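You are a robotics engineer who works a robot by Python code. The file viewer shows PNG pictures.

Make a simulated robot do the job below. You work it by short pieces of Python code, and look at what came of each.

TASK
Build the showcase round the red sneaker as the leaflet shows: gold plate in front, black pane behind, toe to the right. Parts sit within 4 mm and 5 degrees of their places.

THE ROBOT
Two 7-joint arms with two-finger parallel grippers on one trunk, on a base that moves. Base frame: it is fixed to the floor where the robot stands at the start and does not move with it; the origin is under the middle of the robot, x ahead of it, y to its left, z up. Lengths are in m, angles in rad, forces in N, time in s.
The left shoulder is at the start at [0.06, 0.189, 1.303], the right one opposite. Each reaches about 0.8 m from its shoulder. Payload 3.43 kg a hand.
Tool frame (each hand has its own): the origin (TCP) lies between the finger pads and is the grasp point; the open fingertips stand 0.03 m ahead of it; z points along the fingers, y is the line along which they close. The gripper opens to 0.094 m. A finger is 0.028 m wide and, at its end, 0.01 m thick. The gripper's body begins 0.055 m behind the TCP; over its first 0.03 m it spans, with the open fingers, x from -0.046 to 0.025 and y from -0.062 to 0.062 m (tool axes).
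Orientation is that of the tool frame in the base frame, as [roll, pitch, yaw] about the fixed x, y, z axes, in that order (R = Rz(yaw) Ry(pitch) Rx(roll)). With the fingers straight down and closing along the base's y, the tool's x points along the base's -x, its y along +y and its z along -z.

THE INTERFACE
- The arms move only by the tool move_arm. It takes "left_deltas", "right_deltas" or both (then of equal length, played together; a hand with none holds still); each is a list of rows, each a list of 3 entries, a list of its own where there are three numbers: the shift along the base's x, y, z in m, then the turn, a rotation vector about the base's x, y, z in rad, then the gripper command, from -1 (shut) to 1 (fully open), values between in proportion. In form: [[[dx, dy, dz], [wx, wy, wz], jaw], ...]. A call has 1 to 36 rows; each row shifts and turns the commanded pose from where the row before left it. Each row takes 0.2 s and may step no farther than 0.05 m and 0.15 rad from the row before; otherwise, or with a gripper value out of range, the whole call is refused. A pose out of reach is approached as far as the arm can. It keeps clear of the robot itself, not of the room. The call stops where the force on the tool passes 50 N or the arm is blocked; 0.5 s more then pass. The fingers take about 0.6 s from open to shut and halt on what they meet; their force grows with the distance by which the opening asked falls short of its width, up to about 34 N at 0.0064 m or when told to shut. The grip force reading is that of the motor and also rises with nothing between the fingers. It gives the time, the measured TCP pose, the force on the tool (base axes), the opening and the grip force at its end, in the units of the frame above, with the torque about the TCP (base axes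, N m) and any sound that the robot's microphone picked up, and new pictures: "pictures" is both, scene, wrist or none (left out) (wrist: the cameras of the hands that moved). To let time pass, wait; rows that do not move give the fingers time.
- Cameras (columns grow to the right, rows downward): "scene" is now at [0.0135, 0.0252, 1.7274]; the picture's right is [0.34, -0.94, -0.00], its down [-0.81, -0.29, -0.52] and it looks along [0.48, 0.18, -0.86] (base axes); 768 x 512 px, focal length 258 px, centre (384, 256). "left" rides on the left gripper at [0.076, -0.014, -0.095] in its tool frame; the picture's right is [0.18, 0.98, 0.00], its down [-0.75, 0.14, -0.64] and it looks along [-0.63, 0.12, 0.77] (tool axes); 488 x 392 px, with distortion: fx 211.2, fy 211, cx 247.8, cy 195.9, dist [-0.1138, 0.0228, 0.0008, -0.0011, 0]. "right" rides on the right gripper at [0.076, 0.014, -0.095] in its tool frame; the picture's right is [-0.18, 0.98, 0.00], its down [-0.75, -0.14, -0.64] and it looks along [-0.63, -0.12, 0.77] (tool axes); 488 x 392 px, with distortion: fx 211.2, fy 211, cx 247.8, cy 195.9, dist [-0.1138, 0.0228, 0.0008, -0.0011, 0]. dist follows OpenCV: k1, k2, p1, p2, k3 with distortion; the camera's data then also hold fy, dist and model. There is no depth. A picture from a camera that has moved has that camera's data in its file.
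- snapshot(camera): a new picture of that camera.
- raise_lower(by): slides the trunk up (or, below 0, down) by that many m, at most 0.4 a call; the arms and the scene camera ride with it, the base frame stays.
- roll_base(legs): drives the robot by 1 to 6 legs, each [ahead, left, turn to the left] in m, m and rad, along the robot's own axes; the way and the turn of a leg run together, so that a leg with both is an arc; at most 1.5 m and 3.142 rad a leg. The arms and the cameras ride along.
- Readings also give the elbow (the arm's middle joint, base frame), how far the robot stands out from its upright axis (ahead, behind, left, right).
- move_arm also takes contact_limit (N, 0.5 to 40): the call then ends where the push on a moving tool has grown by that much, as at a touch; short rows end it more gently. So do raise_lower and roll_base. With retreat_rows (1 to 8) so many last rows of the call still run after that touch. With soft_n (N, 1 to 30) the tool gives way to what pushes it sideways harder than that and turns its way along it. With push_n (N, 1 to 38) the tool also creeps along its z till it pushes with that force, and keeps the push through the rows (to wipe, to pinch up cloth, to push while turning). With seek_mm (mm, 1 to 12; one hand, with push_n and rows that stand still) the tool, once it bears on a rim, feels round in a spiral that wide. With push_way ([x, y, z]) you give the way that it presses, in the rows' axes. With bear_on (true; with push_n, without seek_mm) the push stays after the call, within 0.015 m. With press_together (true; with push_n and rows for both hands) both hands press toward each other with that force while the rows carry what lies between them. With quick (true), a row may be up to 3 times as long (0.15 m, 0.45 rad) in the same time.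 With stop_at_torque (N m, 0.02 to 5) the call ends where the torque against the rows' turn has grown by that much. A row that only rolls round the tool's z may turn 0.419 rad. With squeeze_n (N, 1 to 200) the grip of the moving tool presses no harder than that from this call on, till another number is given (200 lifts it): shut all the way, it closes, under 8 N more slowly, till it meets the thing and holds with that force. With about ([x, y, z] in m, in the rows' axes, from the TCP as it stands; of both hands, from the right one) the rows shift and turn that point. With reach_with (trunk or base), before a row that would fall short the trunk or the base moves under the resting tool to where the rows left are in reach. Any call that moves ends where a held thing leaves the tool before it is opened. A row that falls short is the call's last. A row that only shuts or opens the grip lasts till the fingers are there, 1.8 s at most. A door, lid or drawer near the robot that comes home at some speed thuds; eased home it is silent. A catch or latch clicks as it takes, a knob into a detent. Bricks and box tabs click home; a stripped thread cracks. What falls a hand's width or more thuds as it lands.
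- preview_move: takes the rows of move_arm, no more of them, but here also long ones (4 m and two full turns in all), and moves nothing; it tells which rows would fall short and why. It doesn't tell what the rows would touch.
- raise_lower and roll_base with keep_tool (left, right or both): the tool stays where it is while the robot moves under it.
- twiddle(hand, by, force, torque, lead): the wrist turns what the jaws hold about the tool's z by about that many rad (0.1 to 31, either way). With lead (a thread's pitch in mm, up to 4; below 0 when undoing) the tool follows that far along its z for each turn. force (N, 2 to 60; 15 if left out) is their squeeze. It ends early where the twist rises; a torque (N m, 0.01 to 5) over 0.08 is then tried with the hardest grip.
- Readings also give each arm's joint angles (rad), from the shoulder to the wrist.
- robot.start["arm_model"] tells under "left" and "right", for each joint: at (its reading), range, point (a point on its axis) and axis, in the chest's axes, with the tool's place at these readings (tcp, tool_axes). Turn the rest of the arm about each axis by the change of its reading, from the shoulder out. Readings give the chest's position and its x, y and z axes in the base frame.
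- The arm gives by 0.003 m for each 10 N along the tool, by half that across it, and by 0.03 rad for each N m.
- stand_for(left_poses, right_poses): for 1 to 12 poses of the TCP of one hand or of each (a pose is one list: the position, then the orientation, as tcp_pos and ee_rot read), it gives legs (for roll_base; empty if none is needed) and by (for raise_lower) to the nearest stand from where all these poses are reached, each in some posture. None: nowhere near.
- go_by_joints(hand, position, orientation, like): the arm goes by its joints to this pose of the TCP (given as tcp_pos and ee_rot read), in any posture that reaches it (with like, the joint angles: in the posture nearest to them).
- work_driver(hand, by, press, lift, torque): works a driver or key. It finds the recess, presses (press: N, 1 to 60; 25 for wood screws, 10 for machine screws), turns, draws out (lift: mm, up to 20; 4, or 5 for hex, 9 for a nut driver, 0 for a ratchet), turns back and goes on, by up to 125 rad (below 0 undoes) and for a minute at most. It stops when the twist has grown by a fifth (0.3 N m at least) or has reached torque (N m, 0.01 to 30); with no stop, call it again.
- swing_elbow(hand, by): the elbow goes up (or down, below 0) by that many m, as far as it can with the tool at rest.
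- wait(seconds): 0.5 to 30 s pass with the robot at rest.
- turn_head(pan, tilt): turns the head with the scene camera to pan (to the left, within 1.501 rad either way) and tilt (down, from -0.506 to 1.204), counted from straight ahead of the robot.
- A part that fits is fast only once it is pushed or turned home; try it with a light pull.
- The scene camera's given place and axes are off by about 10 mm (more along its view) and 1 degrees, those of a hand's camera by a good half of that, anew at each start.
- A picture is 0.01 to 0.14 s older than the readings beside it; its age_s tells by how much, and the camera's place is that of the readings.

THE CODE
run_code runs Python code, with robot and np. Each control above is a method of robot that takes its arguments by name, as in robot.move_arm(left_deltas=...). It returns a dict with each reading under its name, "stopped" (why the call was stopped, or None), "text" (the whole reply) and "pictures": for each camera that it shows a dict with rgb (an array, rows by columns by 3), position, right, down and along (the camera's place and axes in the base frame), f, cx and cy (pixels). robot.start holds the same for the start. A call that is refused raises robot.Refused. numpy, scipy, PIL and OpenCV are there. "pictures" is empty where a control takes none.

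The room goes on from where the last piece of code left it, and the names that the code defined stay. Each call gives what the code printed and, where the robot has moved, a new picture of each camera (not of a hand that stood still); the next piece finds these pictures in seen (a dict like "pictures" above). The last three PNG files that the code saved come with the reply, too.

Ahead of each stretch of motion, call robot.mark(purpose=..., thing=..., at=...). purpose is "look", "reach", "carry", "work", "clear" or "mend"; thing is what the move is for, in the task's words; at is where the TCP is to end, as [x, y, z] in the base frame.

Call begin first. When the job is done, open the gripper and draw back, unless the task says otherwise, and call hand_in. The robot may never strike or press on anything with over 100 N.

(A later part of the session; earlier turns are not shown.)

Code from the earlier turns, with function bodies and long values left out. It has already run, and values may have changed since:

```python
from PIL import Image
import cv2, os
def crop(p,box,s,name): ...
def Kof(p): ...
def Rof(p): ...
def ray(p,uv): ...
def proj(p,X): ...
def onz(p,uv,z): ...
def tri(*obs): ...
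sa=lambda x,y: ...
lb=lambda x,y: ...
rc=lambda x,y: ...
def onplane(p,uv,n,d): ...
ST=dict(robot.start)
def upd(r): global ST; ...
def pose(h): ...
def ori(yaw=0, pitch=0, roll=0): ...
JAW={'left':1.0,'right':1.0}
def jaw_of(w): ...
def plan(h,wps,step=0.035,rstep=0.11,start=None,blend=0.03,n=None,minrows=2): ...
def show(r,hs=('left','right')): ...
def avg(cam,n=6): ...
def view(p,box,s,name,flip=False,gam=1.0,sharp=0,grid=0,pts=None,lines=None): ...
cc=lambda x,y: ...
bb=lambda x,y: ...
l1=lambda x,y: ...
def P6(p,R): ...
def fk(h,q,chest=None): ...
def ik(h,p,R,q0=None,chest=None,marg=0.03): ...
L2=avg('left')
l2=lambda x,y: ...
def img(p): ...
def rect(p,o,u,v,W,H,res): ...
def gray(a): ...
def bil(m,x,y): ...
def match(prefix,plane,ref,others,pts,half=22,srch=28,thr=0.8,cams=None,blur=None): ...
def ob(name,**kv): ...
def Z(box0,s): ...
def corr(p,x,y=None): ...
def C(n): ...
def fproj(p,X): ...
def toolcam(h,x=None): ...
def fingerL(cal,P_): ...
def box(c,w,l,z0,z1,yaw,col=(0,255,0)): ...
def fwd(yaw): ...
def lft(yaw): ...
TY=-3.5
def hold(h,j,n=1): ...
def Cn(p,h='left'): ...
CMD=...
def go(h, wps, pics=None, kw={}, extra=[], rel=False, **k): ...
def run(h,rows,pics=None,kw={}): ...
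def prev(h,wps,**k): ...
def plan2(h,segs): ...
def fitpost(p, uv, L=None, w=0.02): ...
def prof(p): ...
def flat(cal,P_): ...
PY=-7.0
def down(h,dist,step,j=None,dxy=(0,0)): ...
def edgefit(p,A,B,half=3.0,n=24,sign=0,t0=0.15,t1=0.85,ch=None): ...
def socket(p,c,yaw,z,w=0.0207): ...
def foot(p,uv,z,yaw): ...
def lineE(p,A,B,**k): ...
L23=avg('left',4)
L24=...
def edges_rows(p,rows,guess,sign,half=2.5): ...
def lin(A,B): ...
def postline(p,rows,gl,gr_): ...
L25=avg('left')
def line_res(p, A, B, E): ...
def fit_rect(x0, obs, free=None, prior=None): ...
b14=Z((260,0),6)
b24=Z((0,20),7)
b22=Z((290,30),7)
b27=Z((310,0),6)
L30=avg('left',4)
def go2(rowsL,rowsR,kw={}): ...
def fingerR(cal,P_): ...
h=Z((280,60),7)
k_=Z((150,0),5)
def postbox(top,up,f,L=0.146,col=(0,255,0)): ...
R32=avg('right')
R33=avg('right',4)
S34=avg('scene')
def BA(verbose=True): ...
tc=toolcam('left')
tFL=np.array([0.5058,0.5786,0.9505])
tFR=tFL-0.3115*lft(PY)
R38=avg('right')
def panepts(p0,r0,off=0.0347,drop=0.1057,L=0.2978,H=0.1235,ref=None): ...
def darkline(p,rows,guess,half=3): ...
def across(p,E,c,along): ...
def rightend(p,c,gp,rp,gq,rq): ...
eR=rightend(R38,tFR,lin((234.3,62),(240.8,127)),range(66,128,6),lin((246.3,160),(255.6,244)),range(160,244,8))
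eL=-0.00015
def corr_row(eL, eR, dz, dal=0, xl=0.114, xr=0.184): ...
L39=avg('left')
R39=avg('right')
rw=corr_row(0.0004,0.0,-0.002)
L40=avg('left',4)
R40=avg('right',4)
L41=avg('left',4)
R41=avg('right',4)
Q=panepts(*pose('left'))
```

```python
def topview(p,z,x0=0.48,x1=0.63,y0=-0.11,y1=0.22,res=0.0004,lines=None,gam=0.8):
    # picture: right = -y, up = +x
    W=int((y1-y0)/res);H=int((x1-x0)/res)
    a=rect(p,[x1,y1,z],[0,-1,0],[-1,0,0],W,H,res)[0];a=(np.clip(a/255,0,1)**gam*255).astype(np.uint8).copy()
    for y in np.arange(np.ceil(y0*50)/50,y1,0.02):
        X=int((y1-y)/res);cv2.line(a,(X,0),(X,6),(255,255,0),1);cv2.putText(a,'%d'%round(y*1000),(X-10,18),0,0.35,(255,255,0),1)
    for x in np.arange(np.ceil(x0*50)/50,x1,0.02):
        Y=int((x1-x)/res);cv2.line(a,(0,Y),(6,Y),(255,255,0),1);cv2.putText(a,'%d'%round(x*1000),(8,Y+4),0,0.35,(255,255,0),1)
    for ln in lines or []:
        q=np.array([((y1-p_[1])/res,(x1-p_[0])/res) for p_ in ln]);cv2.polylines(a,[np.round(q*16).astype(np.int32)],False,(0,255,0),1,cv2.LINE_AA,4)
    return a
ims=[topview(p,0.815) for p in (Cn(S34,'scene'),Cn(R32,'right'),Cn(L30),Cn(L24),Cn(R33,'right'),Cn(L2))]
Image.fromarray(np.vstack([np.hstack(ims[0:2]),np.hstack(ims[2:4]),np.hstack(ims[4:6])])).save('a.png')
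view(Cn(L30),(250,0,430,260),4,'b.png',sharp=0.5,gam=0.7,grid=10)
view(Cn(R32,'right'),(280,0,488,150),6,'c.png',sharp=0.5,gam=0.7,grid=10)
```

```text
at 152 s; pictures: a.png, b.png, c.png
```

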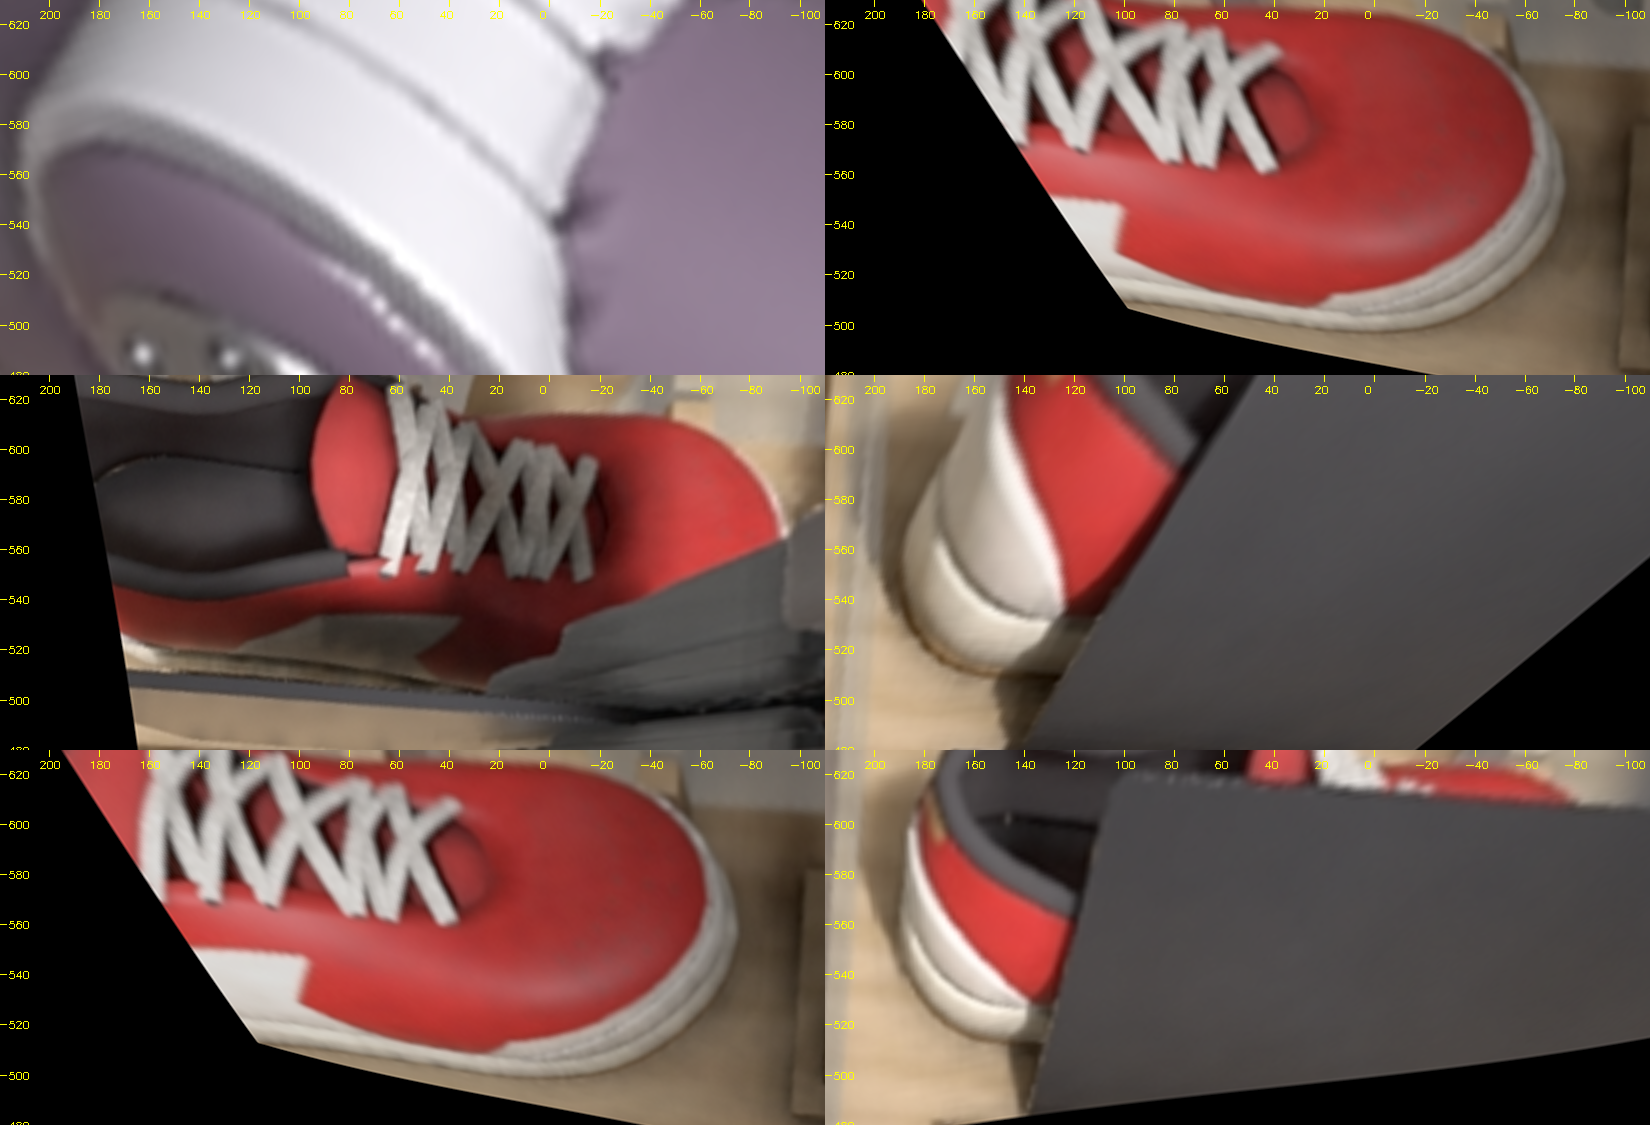

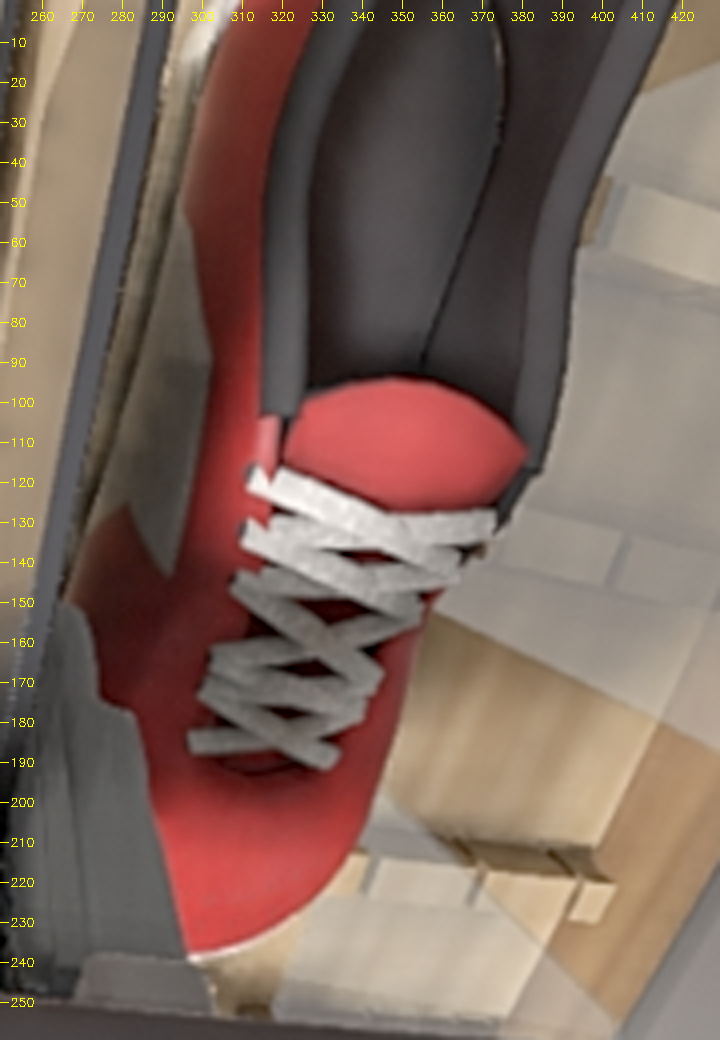

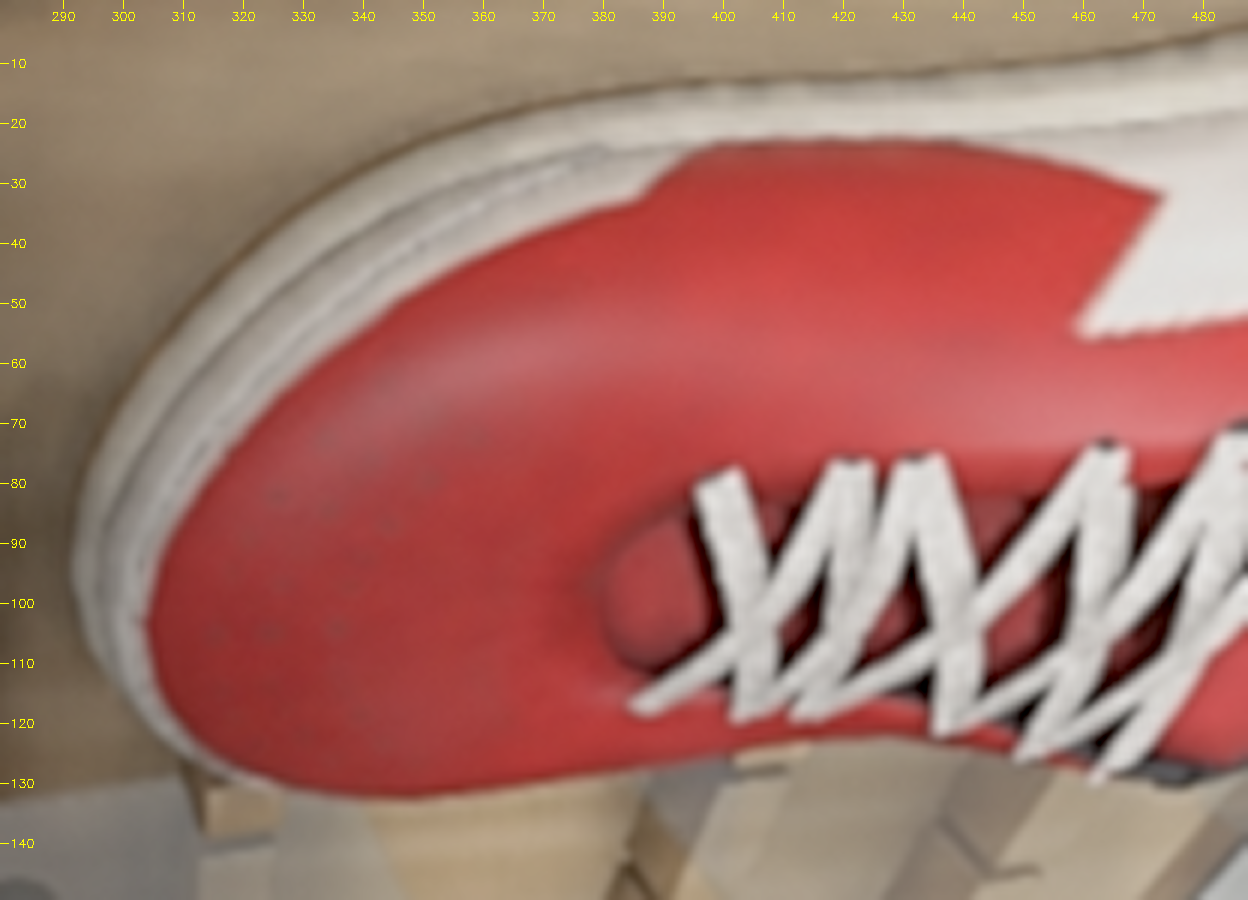

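```python
print('rail end',onplane(tc,(56,270),[1,0,0],0.02),onplane(tc,(70,237),[1,0,0],0.016),onplane(tc,(403,270),[1,0,0],0.016),onplane(tc,(415,317),[1,0,0],0.025))
c14,c22,c24,c2,c3,c27,c25=C('L14'),C('L22'),C('L24'),C('L2'),C('L3'),C('L27'),Cn(L25);cR31=C('R31');c23=Cn(L23)
y22=Z((190,20),6)
obsR=[(c22,'T',[y22(175,697),y22(760,805),b22(10,838),b22(370,900)]),(c22,'R',[y22(236,200),y22(155,660)]),(c22,'L',[b22(330,350),b22(402,860)]),
(c14,'T',[(262,167.3),b14(270,1045),b14(630,1106)]),(c14,'L',[b14(580,700),b14(645,1080)]),(c14,'R',[b14(26,540),b14(2,950)]),
(cR31,'T',[k_(445,866),h(110,738),h(440,690)]),(cR31,'L',[h(318,265),h(455,660)]),(c24,'T',[b24(10,1003),b24(310,1024)]),(c24,'L',[b24(432,810),b24(325,1012)])]
xR,cRp=fit_rect([0.612,-0.088,0.8075,-3.5,0,0.132,0.1235],obsR,prior={2:(0.8075,0.001),4:(0,2)})
obsL=[(c22,'T',[b22(745,972),b22(1300,1087)]),(c22,'R',[b22(600,440),b22(722,945)]),(c14,'T',[b14(885,1150),b14(1290,1224)]),(c14,'R',[b14(776,765),b14(870,1135)]),
(c24,'T',[b24(565,1057),b24(1070,1107)]),(c24,'R',[b24(640,830),b24(552,1040)]),(c24,'L',[b24(1135,900),b24(1090,1095)]),
(c27,'T',[b27(822,90),b27(660,535),b27(470,1005)]),(c27,'R',[b27(110,868),b27(430,1035)]),(c27,'L',[b27(290,188),b27(540,50)]),(c27,'B',[b27(222,385),b27(140,690)]),(cR31,'T',[h(810,642),h(1440,563)])]
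xL,cLp=fit_rect([0.623,0.10,0.8075,-3.5,0,0.132,0.1235],obsL,prior={2:(0.8075,0.001),4:(0,2)})
ch=np.array(ST['chest position'])
for dz in (0,-0.08):
  for pit in (17,25,33):
    for h_,pp,yw in (('right',[xR[0],xR[1],0.915],86.5),('right',[xR[0],xR[1]-0.02,0.99],86.5),('left',[xL[0],xL[1],0.915],-93.5),('left',[xL[0],xL[1]+0.02,0.99],-93.5)):
        best=None
        for q0 in ([0,1.3,0,.8,0,.8,-1.5],[0,1.3,0,.8,2,-1,-2.5],[0,1.3,0,.8,-2,-1,1],[0,1.3,0,.8,2,-1,2],[0,1.3,0,.8,-2,-1,-2],[0,1.3,0,.8,0,.8,1.5]):
            q,e,a_=ik(h_,np.array(pp),ori(yw,pit),q0=q0,chest=ch+[0,0,dz])
            if best is None or e+3*a_<best[1]+3*best[2]-0.05: best=(q,e,a_)
        print(dz,pit,h_,pp[2],np.round(best[0],2),round(best[1],1),round(best[2],1))
```

```text
rail end [ 0.02   -0.0552 -0.0679] [ 0.016  -0.0608 -0.0544] [ 0.016   0.0612 -0.0546] [ 0.025   0.0449 -0.0759]
[ 0.6092 -0.0881  0.8075 -4.1464  0.2674  0.1332  0.1255] sd [0.0014 0.0003 0.001  0.446  0.6328 0.0007 0.0012]
[('T', 0.4), ('R', -0.1), ('L', -0.1), ('T', -0.6), ('L', -0.5), ('R', 0.2), ('T', 0.1), ('L', 0.6), ('T', 0.2), ('L', -0.2)]
{'BR': array([ 0.6044, -0.1545,  0.8075]), 'BL': array([ 0.614 , -0.0216,  0.8075]), 'TR': array([ 0.605 , -0.1545,  0.933 ]), 'TL': array([ 0.6146, -0.0217,  0.933 ])}
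[ 0.621   0.1007  0.8067 -2.8252  0.396   0.1313  0.126 ] sd [0.0007 0.0003 0.0013 0.3364 0.4511 0.0007 0.0014]
[('T', 0.1), ('R', 0.4), ('T', -0.4), ('R', 0.0), ('T', 0.1), ('R', -0.5), ('L', 0.1), ('T', -0.0), ('R', -0.0), ('L', -0.0), ('B', -0.3), ('T', 0.5)]
{'BR': array([0.6177, 0.0351, 0.8067]), 'BL': array([0.6242, 0.1662, 0.8067]), 'TR': array([0.6186, 0.0351, 0.9327]), 'TL': array([0.6251, 0.1662, 0.9327])}
0 17 right 0.915 [-0.07  1.6   0.02  0.65  0.39  0.87 -1.69] 0.0 0.0
0 17 right 0.99 [-0.03  1.32  0.09  0.87  0.39  0.87 -1.73] 0.0 0.0
0 17 left 0.915 [-0.06  1.9  -0.22  0.34 -2.82 -1.13  1.42] 1.6 0.2
0 17 left 0.99 [-0.02  1.46 -0.02  0.73 -2.79 -1.01  1.34] 0.0 0.0
0 25 right 0.915 [-0.02  1.62  0.03  0.62  0.56  0.91 -1.85] 0.0 0.0
0 25 right 0.99 [ 0.02  1.34  0.11  0.84  0.57  0.91 -1.89] 0.0 0.0
0 25 left 0.915 [-0.01  1.92 -0.22  0.34 -2.67 -1.15  1.31] 4.5 0.6
0 25 left 0.99 [ 0.03  1.51 -0.04  0.69 -2.65 -1.08  1.23] 0.0 0.0
0 33 right 0.915 [ 0.03  1.7  -0.04  0.61 -2.42 -0.98  1.16] 0.0 0.0
0 33 right 0.99 [ 0.06  1.4   0.05  0.86 -2.42 -0.97  1.11] 0.0 0.0
0 33 left 0.915 [ 0.03  1.94 -0.22  0.34 -2.52 -1.19  1.21] 9.0 1.1
0 33 left 0.99 [ 0.07  1.59 -0.07  0.6  -2.52 -1.18  1.15] 0.0 0.0
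-0.08 17 right 0.915 [-0.07  1.32  0.08  0.87  0.39  0.87 -1.7 ] 0.0 0.0
-0.08 17 right 0.99 [-0.03  1.15  0.04  1.01 -2.77 -0.94  1.44] 0.0 0.0
-0.08 17 left 0.915 [-0.06  1.45 -0.02  0.73 -2.79 -1.01  1.37] 0.0 0.0
-0.08 17 left 0.99 [-0.02  1.25 -0.01  0.86 -2.81 -1.07  1.36] 0.0 0.0
-0.08 25 right 0.915 [-0.02  1.32  0.11  0.86  0.57  0.9  -1.86] 0.0 0.0
-0.08 25 right 0.99 [ 0.02  1.16  0.04  1.02 -2.6  -0.97  1.29] 0.0 0.0
-0.08 25 left 0.915 [-0.01  1.49 -0.04  0.7  -2.64 -1.07  1.25] 0.0 0.0
-0.08 25 left 0.99 [ 0.03  1.29 -0.02  0.84 -2.66 -1.12  1.25] 0.0 0.0
-0.08 33 right 0.915 [ 0.03  1.38  0.05  0.88 -2.41 -0.95  1.13] 0.0 0.0
-0.08 33 right 0.99 [ 0.06  1.19  0.05  1.   -2.45 -1.02  1.16] 0.0 0.0
-0.08 33 left 0.915 [ 0.03  1.56 -0.06  0.64 -2.51 -1.15  1.17] 0.0 0.0
-0.08 33 left 0.99 [ 0.07  1.34 -0.03  0.8  -2.52 -1.2   1.16] 0.0 0.0
at 152 s; pictures: none, as the robot has not moved
```

```python
robot.mark(purpose='clear',thing='black pane',at=[0.49,0.445,1.0])
r=run('left',hold('left',jaw_of(0.03),1))
CMD['left']=pose('left');CMD['right']=pose('right')
g0=CMD['left'][0]
robot.mark(purpose='reach',thing='red sneaker',at=[0.552,0.08,0.88])
aboveS=np.array([0.548,0.09,1.015])
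RsR=ori(TY+90,17)
waitR=np.array([0.595,-0.125,1.02])
rowsL=plan('left',[(g0+[0,-0.015,0.075],None,None),([0.50,0.30,1.03],ori(-93,-3),1.0),(aboveS,ori(-90,0),None)],start=CMD['left'],step=0.03)
rowsR=plan('right',[([0.50,-0.02,1.05],None,None),(waitR,RsR,jaw_of(0.04))],start=CMD['right'],step=0.033)
go2(rowsL,rowsR,dict(preview=True))
prev('left',[(g0+[0,-0.015,0.075],None,None),([0.50,0.30,1.03],ori(-93,-3),1.0),(aboveS,ori(-90,0),None),([0.552,0.08,0.875],None),([0.552,0.08,1.0],None),([0.5,0.1,1.06],None)],step=0.04)
```

```text
t 152.1 stopped None
left pos [0.4905 0.46   0.9302] rot [-179.91  -14.9    82.96] F [-0.1, 0.4, 0.4] T [-0.02, 0.01, 0.0] w 0.0301 g 0.1 
   q [0.473, 1.321, -0.019, 1.344, -0.578, 0.405, -1.641] elb [0.3401, 0.3308, 1.3542]
left_mean force [-0.14, 0.34, -0.28]
right_mean force [-0.13, -0.02, 0.07]
16 every row is in reach
left hand would fall short: row 13, 14, 15, 20, 21 (row 13: the arm would meet the other arm; short by 0.009 m and 0.0 rad; no clear posture reaches the last pose from here; it does with the base -0.1 m ahead and 0.0 to the left; it does with the tool turned by [-0.367, 0.367, 0.0] rad about the base axes; with reach_with the robot looks for a place from which the rows are in reach)
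at 152 s; pictures: scene, left
```

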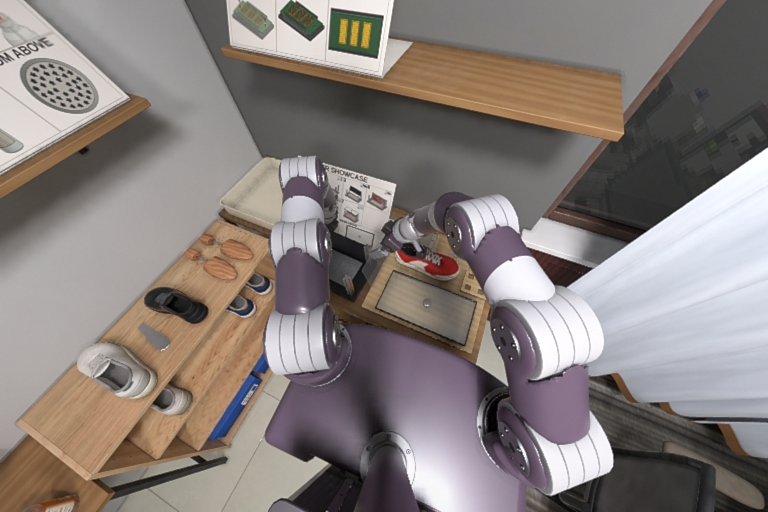

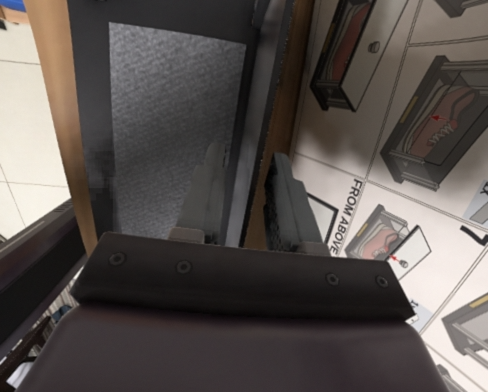

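```python
r=go2(rowsL+hold('left',1.0,1),rowsR)
L42=avg('left');R42=avg('right');S42=avg('scene')
c42=Cn(L42);cR42=Cn(R42,'right')
view(c42,(150,0,360,260),5,'a.png',sharp=0.5,gam=0.7,grid=10)
Image.fromarray(np.vstack([topview(c42,0.825,res=0.0003),topview(cR42,0.825,res=0.0003)])).save('b.png')
```

```text
t 156.4 stopped None
left pos [0.5489 0.0898 1.016 ] rot [179.79  -0.11  90.13] F [0.3, 0.3, -0.8] T [0.0, -0.03, 0.02] w 0.0926 g 0.0 
   q [-0.202, 1.126, -0.028, 1.379, -0.009, 0.654, -1.36] elb [0.3538, 0.1273, 1.4148]
right pos [ 0.5931 -0.1249  1.0203] rot [179.79  17.36 -93.39] F [-0.1, 0.1, 0.1] T [0.01, 0.04, -0.01] w 0.0399 g 0.0 
   q [-0.005, 1.08, 0.321, 0.899, 0.401, 0.862, -1.772] elb [0.3635, -0.1889, 1.3708]
at 156 s; pictures: scene, right, left, a.png, b.png
```

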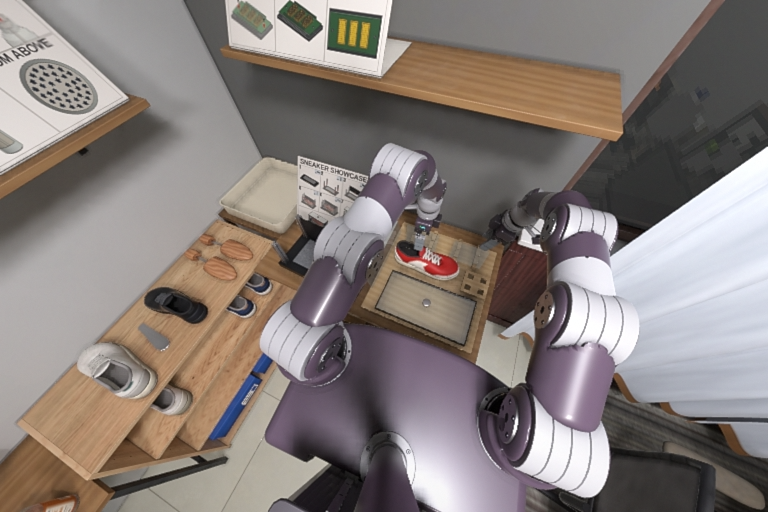

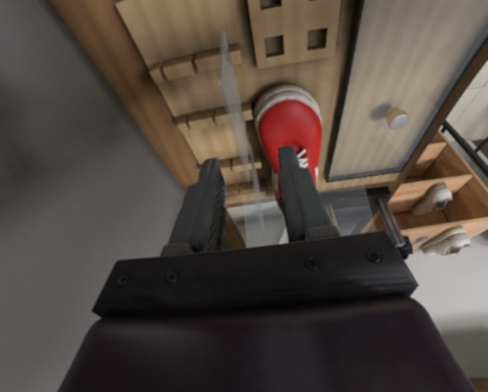

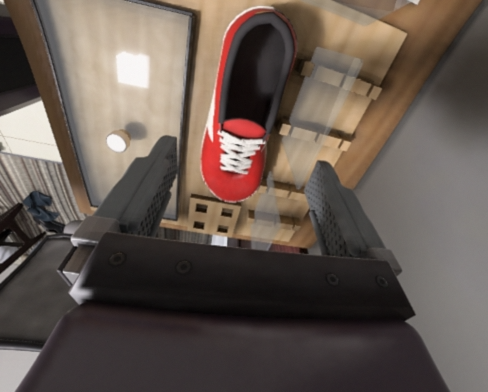

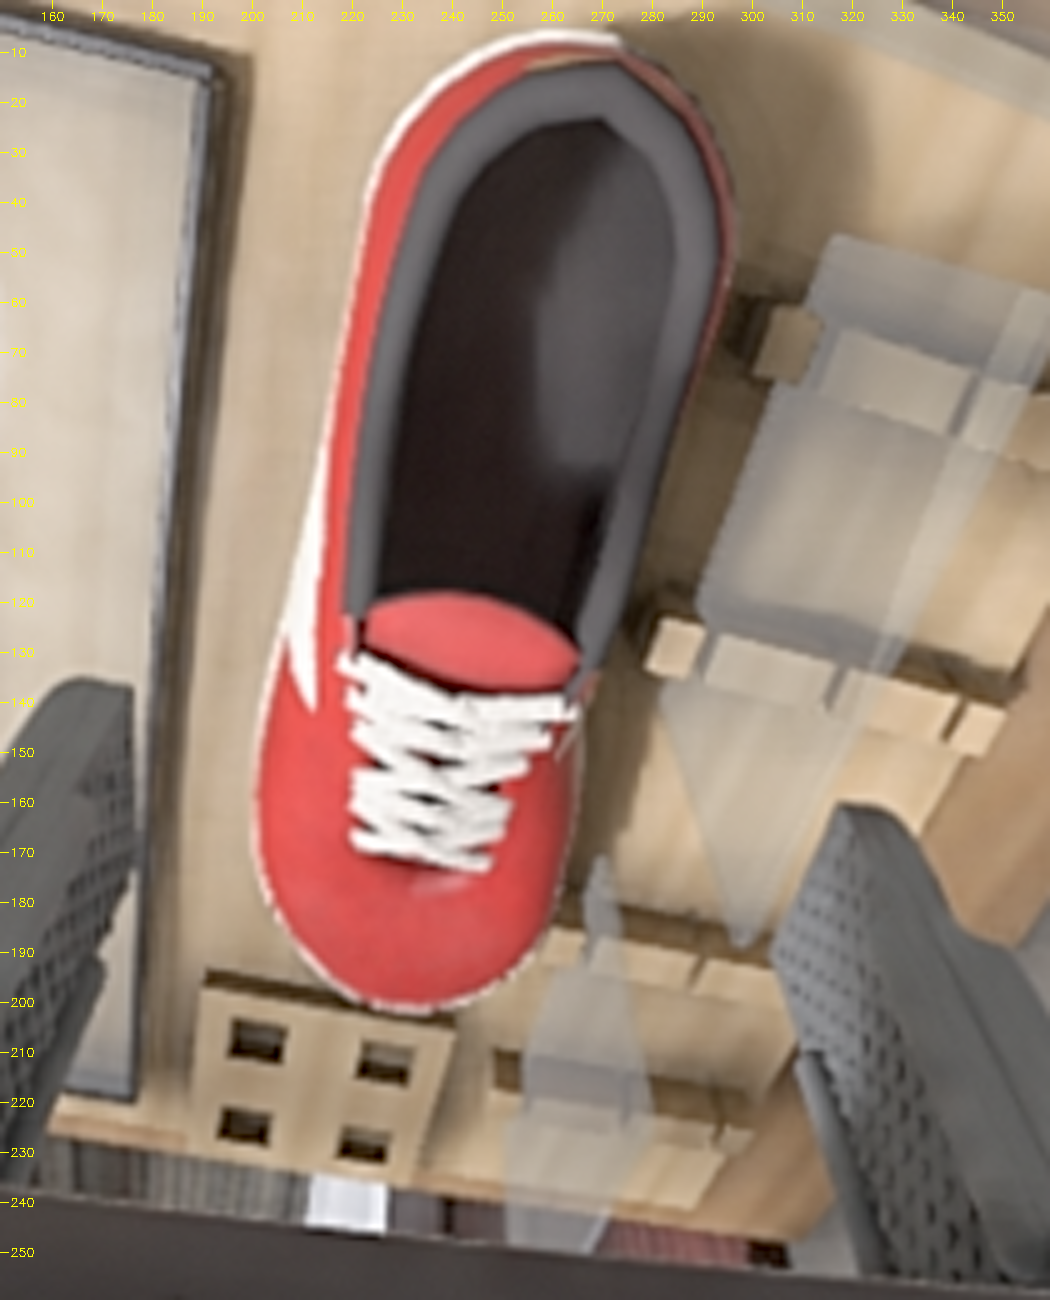

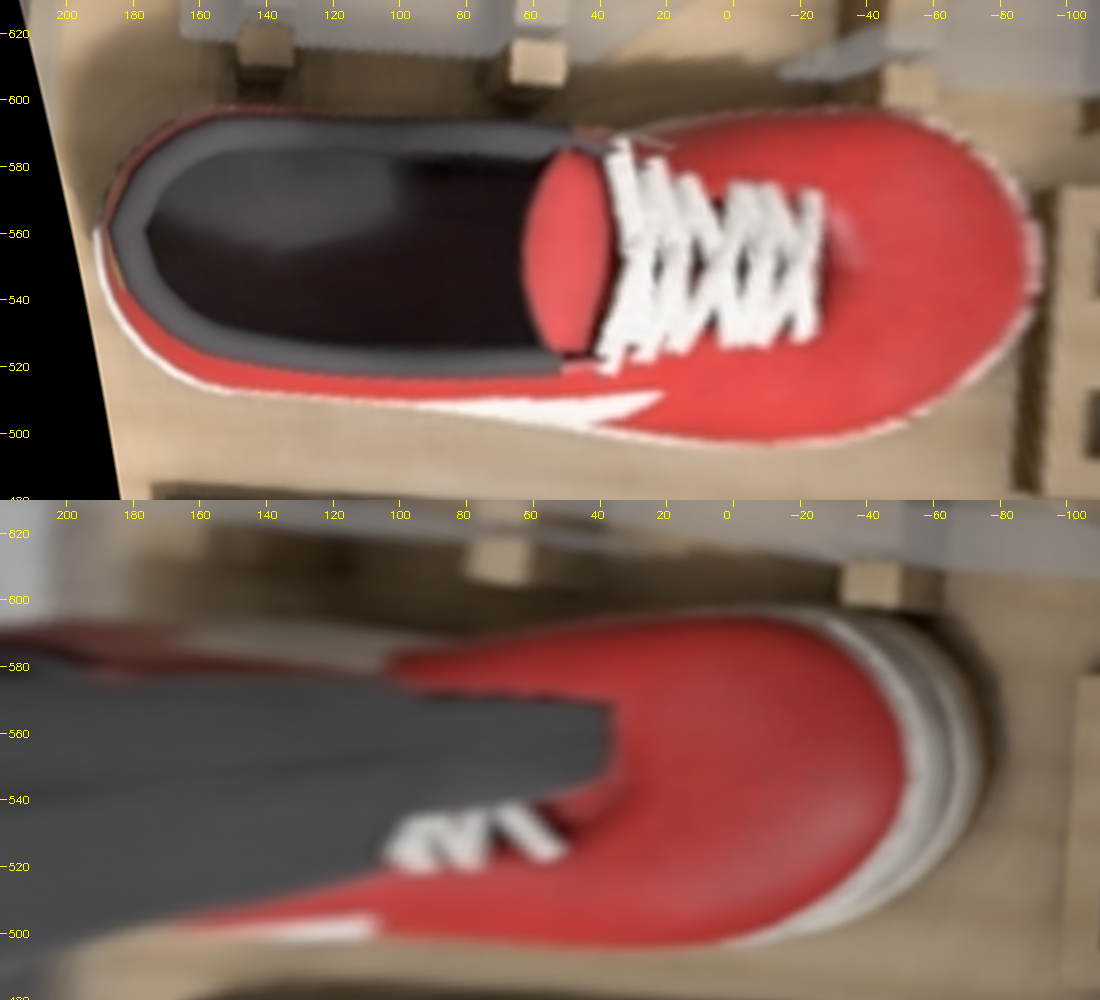

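```python
snC=np.array([0.550,0.0555,0.8075]);SY=-3.0
gS=np.array([0.5478,0.069,0.881]);RS=ori(SY-90,0);J88=jaw_of(0.088)
r=go('left',[(gS+[0,0.002,0.075],RS,J88)],rel=True,step=0.025)
r=go('left',[(gS,RS,J88)],rel=True,step=0.01,kw=dict(contact_limit=5))
L43=avg('left');R43=avg('right')
view(Cn(L43),(100,0,400,260),4,'a.png',sharp=0.5,gam=0.7,grid=10)
view(Cn(R43,'right'),(200,60,360,250),6,'b.png',sharp=0.5,gam=0.7,grid=10)
```

```text
t 158.0 stopped None
left pos [0.5483 0.0712 0.9549] rot [-179.91    0.06   87.03] F [-1.0, -0.2, 0.5] T [0.02, -0.01, -0.01] w 0.0887 g 0.1 
   q [-0.236, 1.285, -0.01, 1.248, 0.002, 0.618, -1.388] elb [0.3652, 0.1152, 1.3607]
t 161.4 stopped None
left pos [0.5482 0.0678 0.8803] rot [-179.79    0.06   87.03] F [-0.1, 0.5, 0.3] T [0.01, -0.01, -0.02] w 0.0887 g 0.1 
   q [-0.241, 1.508, -0.009, 1.045, 0.003, 0.595, -1.382] elb [0.3714, 0.1124, 1.292]
at 161 s; pictures: scene, left, a.png, b.png
```

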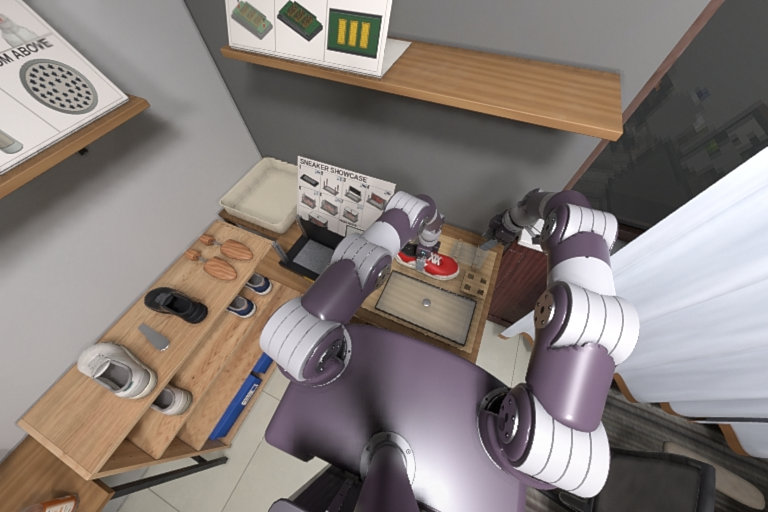

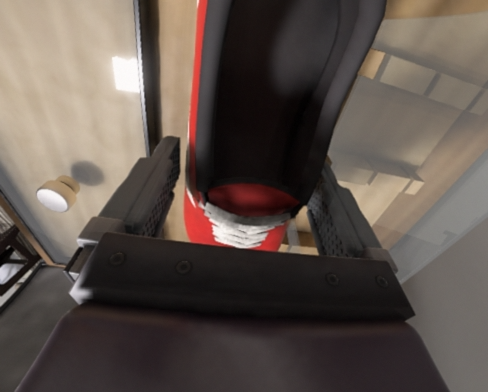

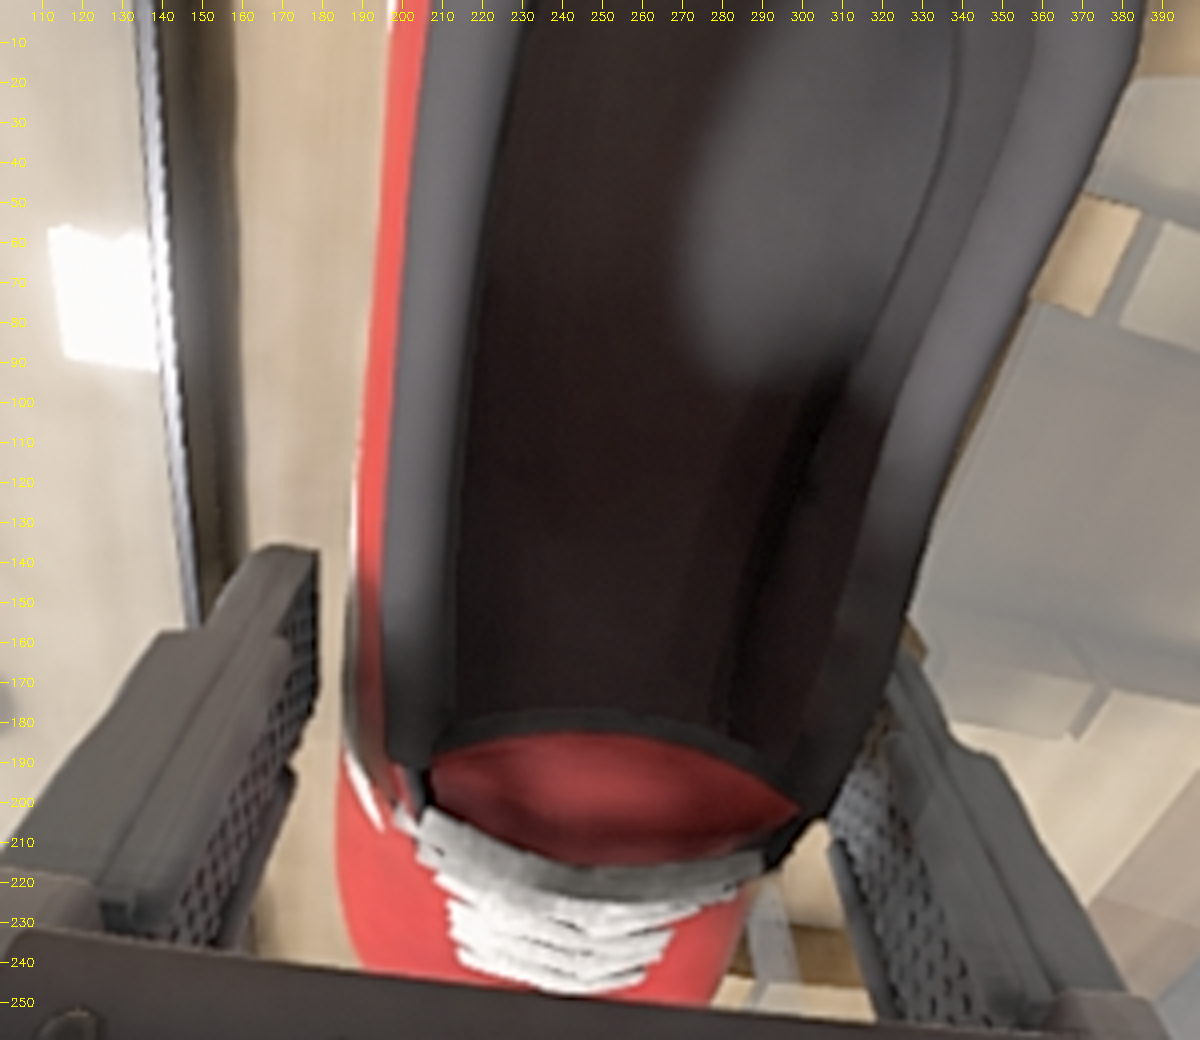

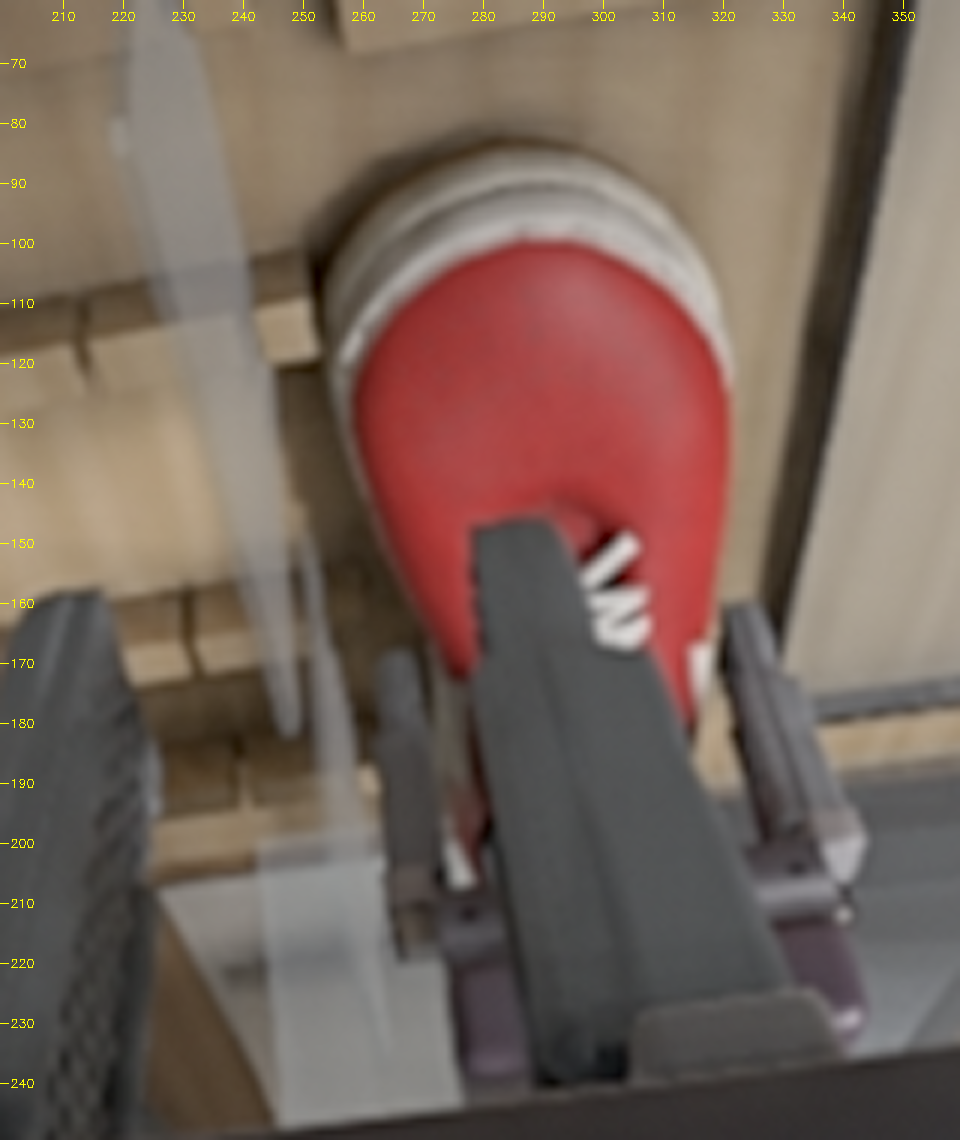

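```python
import inspect
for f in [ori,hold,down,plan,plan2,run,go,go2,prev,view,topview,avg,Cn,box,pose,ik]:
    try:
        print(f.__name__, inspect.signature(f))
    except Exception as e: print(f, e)
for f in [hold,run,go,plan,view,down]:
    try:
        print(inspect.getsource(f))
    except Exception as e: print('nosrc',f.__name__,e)
print(pose('left'),pose('right'))
print(CMD,JAW)
view(L43,None,2,'a.png')
view(R43,None,2,'b.png')
```

```text
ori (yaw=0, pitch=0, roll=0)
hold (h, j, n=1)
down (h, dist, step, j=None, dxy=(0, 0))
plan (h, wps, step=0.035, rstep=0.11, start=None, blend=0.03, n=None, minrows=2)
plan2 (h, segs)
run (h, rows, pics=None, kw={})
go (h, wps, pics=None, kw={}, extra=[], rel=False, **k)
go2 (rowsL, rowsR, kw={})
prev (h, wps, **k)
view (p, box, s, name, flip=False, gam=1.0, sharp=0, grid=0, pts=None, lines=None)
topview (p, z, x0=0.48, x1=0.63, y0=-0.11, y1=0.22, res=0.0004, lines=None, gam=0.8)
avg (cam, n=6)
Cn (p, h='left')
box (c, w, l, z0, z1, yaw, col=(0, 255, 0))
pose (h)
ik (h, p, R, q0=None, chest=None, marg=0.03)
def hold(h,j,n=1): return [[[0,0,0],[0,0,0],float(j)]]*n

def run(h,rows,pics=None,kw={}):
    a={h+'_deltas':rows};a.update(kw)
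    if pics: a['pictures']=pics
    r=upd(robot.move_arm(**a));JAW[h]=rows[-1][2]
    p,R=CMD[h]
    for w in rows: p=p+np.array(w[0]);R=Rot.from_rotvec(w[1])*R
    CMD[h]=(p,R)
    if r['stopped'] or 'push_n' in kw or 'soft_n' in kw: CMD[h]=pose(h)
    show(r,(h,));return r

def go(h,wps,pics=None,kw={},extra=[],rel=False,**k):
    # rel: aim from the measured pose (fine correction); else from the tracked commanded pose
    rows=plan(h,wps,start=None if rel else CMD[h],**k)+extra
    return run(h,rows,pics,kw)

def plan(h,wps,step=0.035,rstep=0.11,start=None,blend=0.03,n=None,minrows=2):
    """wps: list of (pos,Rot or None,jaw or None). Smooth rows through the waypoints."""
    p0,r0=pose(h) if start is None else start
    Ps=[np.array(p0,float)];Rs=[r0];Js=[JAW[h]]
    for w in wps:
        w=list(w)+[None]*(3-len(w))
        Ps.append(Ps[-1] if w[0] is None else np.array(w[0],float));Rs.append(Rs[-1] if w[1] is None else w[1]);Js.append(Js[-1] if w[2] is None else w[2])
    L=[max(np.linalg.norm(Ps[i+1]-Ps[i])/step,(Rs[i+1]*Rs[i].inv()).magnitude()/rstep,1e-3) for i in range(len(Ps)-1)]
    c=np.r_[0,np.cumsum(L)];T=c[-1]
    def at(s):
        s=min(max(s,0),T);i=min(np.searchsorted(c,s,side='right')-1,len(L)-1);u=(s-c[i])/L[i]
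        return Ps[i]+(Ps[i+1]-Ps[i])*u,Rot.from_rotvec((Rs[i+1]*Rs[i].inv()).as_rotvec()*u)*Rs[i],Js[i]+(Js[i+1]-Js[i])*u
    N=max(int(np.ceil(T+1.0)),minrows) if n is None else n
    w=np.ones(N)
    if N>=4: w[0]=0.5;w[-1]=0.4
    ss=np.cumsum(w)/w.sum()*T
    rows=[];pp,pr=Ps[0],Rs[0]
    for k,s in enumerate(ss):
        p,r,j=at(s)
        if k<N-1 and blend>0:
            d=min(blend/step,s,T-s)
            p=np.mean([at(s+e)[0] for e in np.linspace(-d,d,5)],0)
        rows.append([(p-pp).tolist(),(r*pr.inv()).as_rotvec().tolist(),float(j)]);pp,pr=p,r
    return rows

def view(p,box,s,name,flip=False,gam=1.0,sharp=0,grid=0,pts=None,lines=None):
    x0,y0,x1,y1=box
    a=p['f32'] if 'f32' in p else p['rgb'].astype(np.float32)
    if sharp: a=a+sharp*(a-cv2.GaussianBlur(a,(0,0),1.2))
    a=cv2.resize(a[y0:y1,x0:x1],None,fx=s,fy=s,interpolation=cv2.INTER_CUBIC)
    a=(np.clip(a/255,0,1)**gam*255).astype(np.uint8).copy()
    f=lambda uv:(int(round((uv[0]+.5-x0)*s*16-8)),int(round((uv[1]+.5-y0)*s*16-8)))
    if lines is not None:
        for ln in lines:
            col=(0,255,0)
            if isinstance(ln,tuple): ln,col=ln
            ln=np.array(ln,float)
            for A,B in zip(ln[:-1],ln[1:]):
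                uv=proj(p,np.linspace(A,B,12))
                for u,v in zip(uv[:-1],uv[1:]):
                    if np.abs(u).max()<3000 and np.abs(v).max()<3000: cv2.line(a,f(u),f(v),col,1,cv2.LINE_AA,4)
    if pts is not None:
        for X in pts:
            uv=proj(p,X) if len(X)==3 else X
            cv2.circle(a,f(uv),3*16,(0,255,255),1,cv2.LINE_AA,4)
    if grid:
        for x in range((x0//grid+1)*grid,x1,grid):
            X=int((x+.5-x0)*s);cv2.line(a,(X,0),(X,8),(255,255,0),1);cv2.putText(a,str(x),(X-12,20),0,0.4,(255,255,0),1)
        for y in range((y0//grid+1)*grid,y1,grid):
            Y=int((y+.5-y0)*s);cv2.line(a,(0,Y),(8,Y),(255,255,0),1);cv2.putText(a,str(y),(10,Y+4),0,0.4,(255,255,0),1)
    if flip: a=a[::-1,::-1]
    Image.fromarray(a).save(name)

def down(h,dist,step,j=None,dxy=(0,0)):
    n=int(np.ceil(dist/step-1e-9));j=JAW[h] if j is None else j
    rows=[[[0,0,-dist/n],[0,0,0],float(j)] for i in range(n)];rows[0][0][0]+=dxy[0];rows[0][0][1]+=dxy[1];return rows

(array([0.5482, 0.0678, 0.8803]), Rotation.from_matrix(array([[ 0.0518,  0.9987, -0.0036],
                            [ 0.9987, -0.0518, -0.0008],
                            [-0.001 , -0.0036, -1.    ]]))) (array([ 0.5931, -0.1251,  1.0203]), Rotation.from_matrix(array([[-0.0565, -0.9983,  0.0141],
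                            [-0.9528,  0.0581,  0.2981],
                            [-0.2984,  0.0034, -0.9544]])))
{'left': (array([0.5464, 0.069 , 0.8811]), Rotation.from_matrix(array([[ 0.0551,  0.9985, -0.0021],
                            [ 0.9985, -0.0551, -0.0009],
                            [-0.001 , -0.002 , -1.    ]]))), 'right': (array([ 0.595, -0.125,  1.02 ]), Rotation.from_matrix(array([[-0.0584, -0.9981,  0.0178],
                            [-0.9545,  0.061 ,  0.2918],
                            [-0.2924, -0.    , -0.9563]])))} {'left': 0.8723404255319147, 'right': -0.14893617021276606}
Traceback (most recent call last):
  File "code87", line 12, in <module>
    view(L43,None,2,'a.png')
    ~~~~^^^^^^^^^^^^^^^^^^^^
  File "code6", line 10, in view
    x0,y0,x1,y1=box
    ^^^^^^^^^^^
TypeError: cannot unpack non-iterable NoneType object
at 161 s; pictures: none, as the robot has not moved
```

```python
FULL=(0,0,488,392)
view(L43,FULL,2,'a.png')
view(R43,FULL,2,'b.png')
S=avg('scene',2)
view(S,(150,100,620,400),2.5,'c.png')
```

```text
at 161 s; pictures: a.png, b.png, c.png
```

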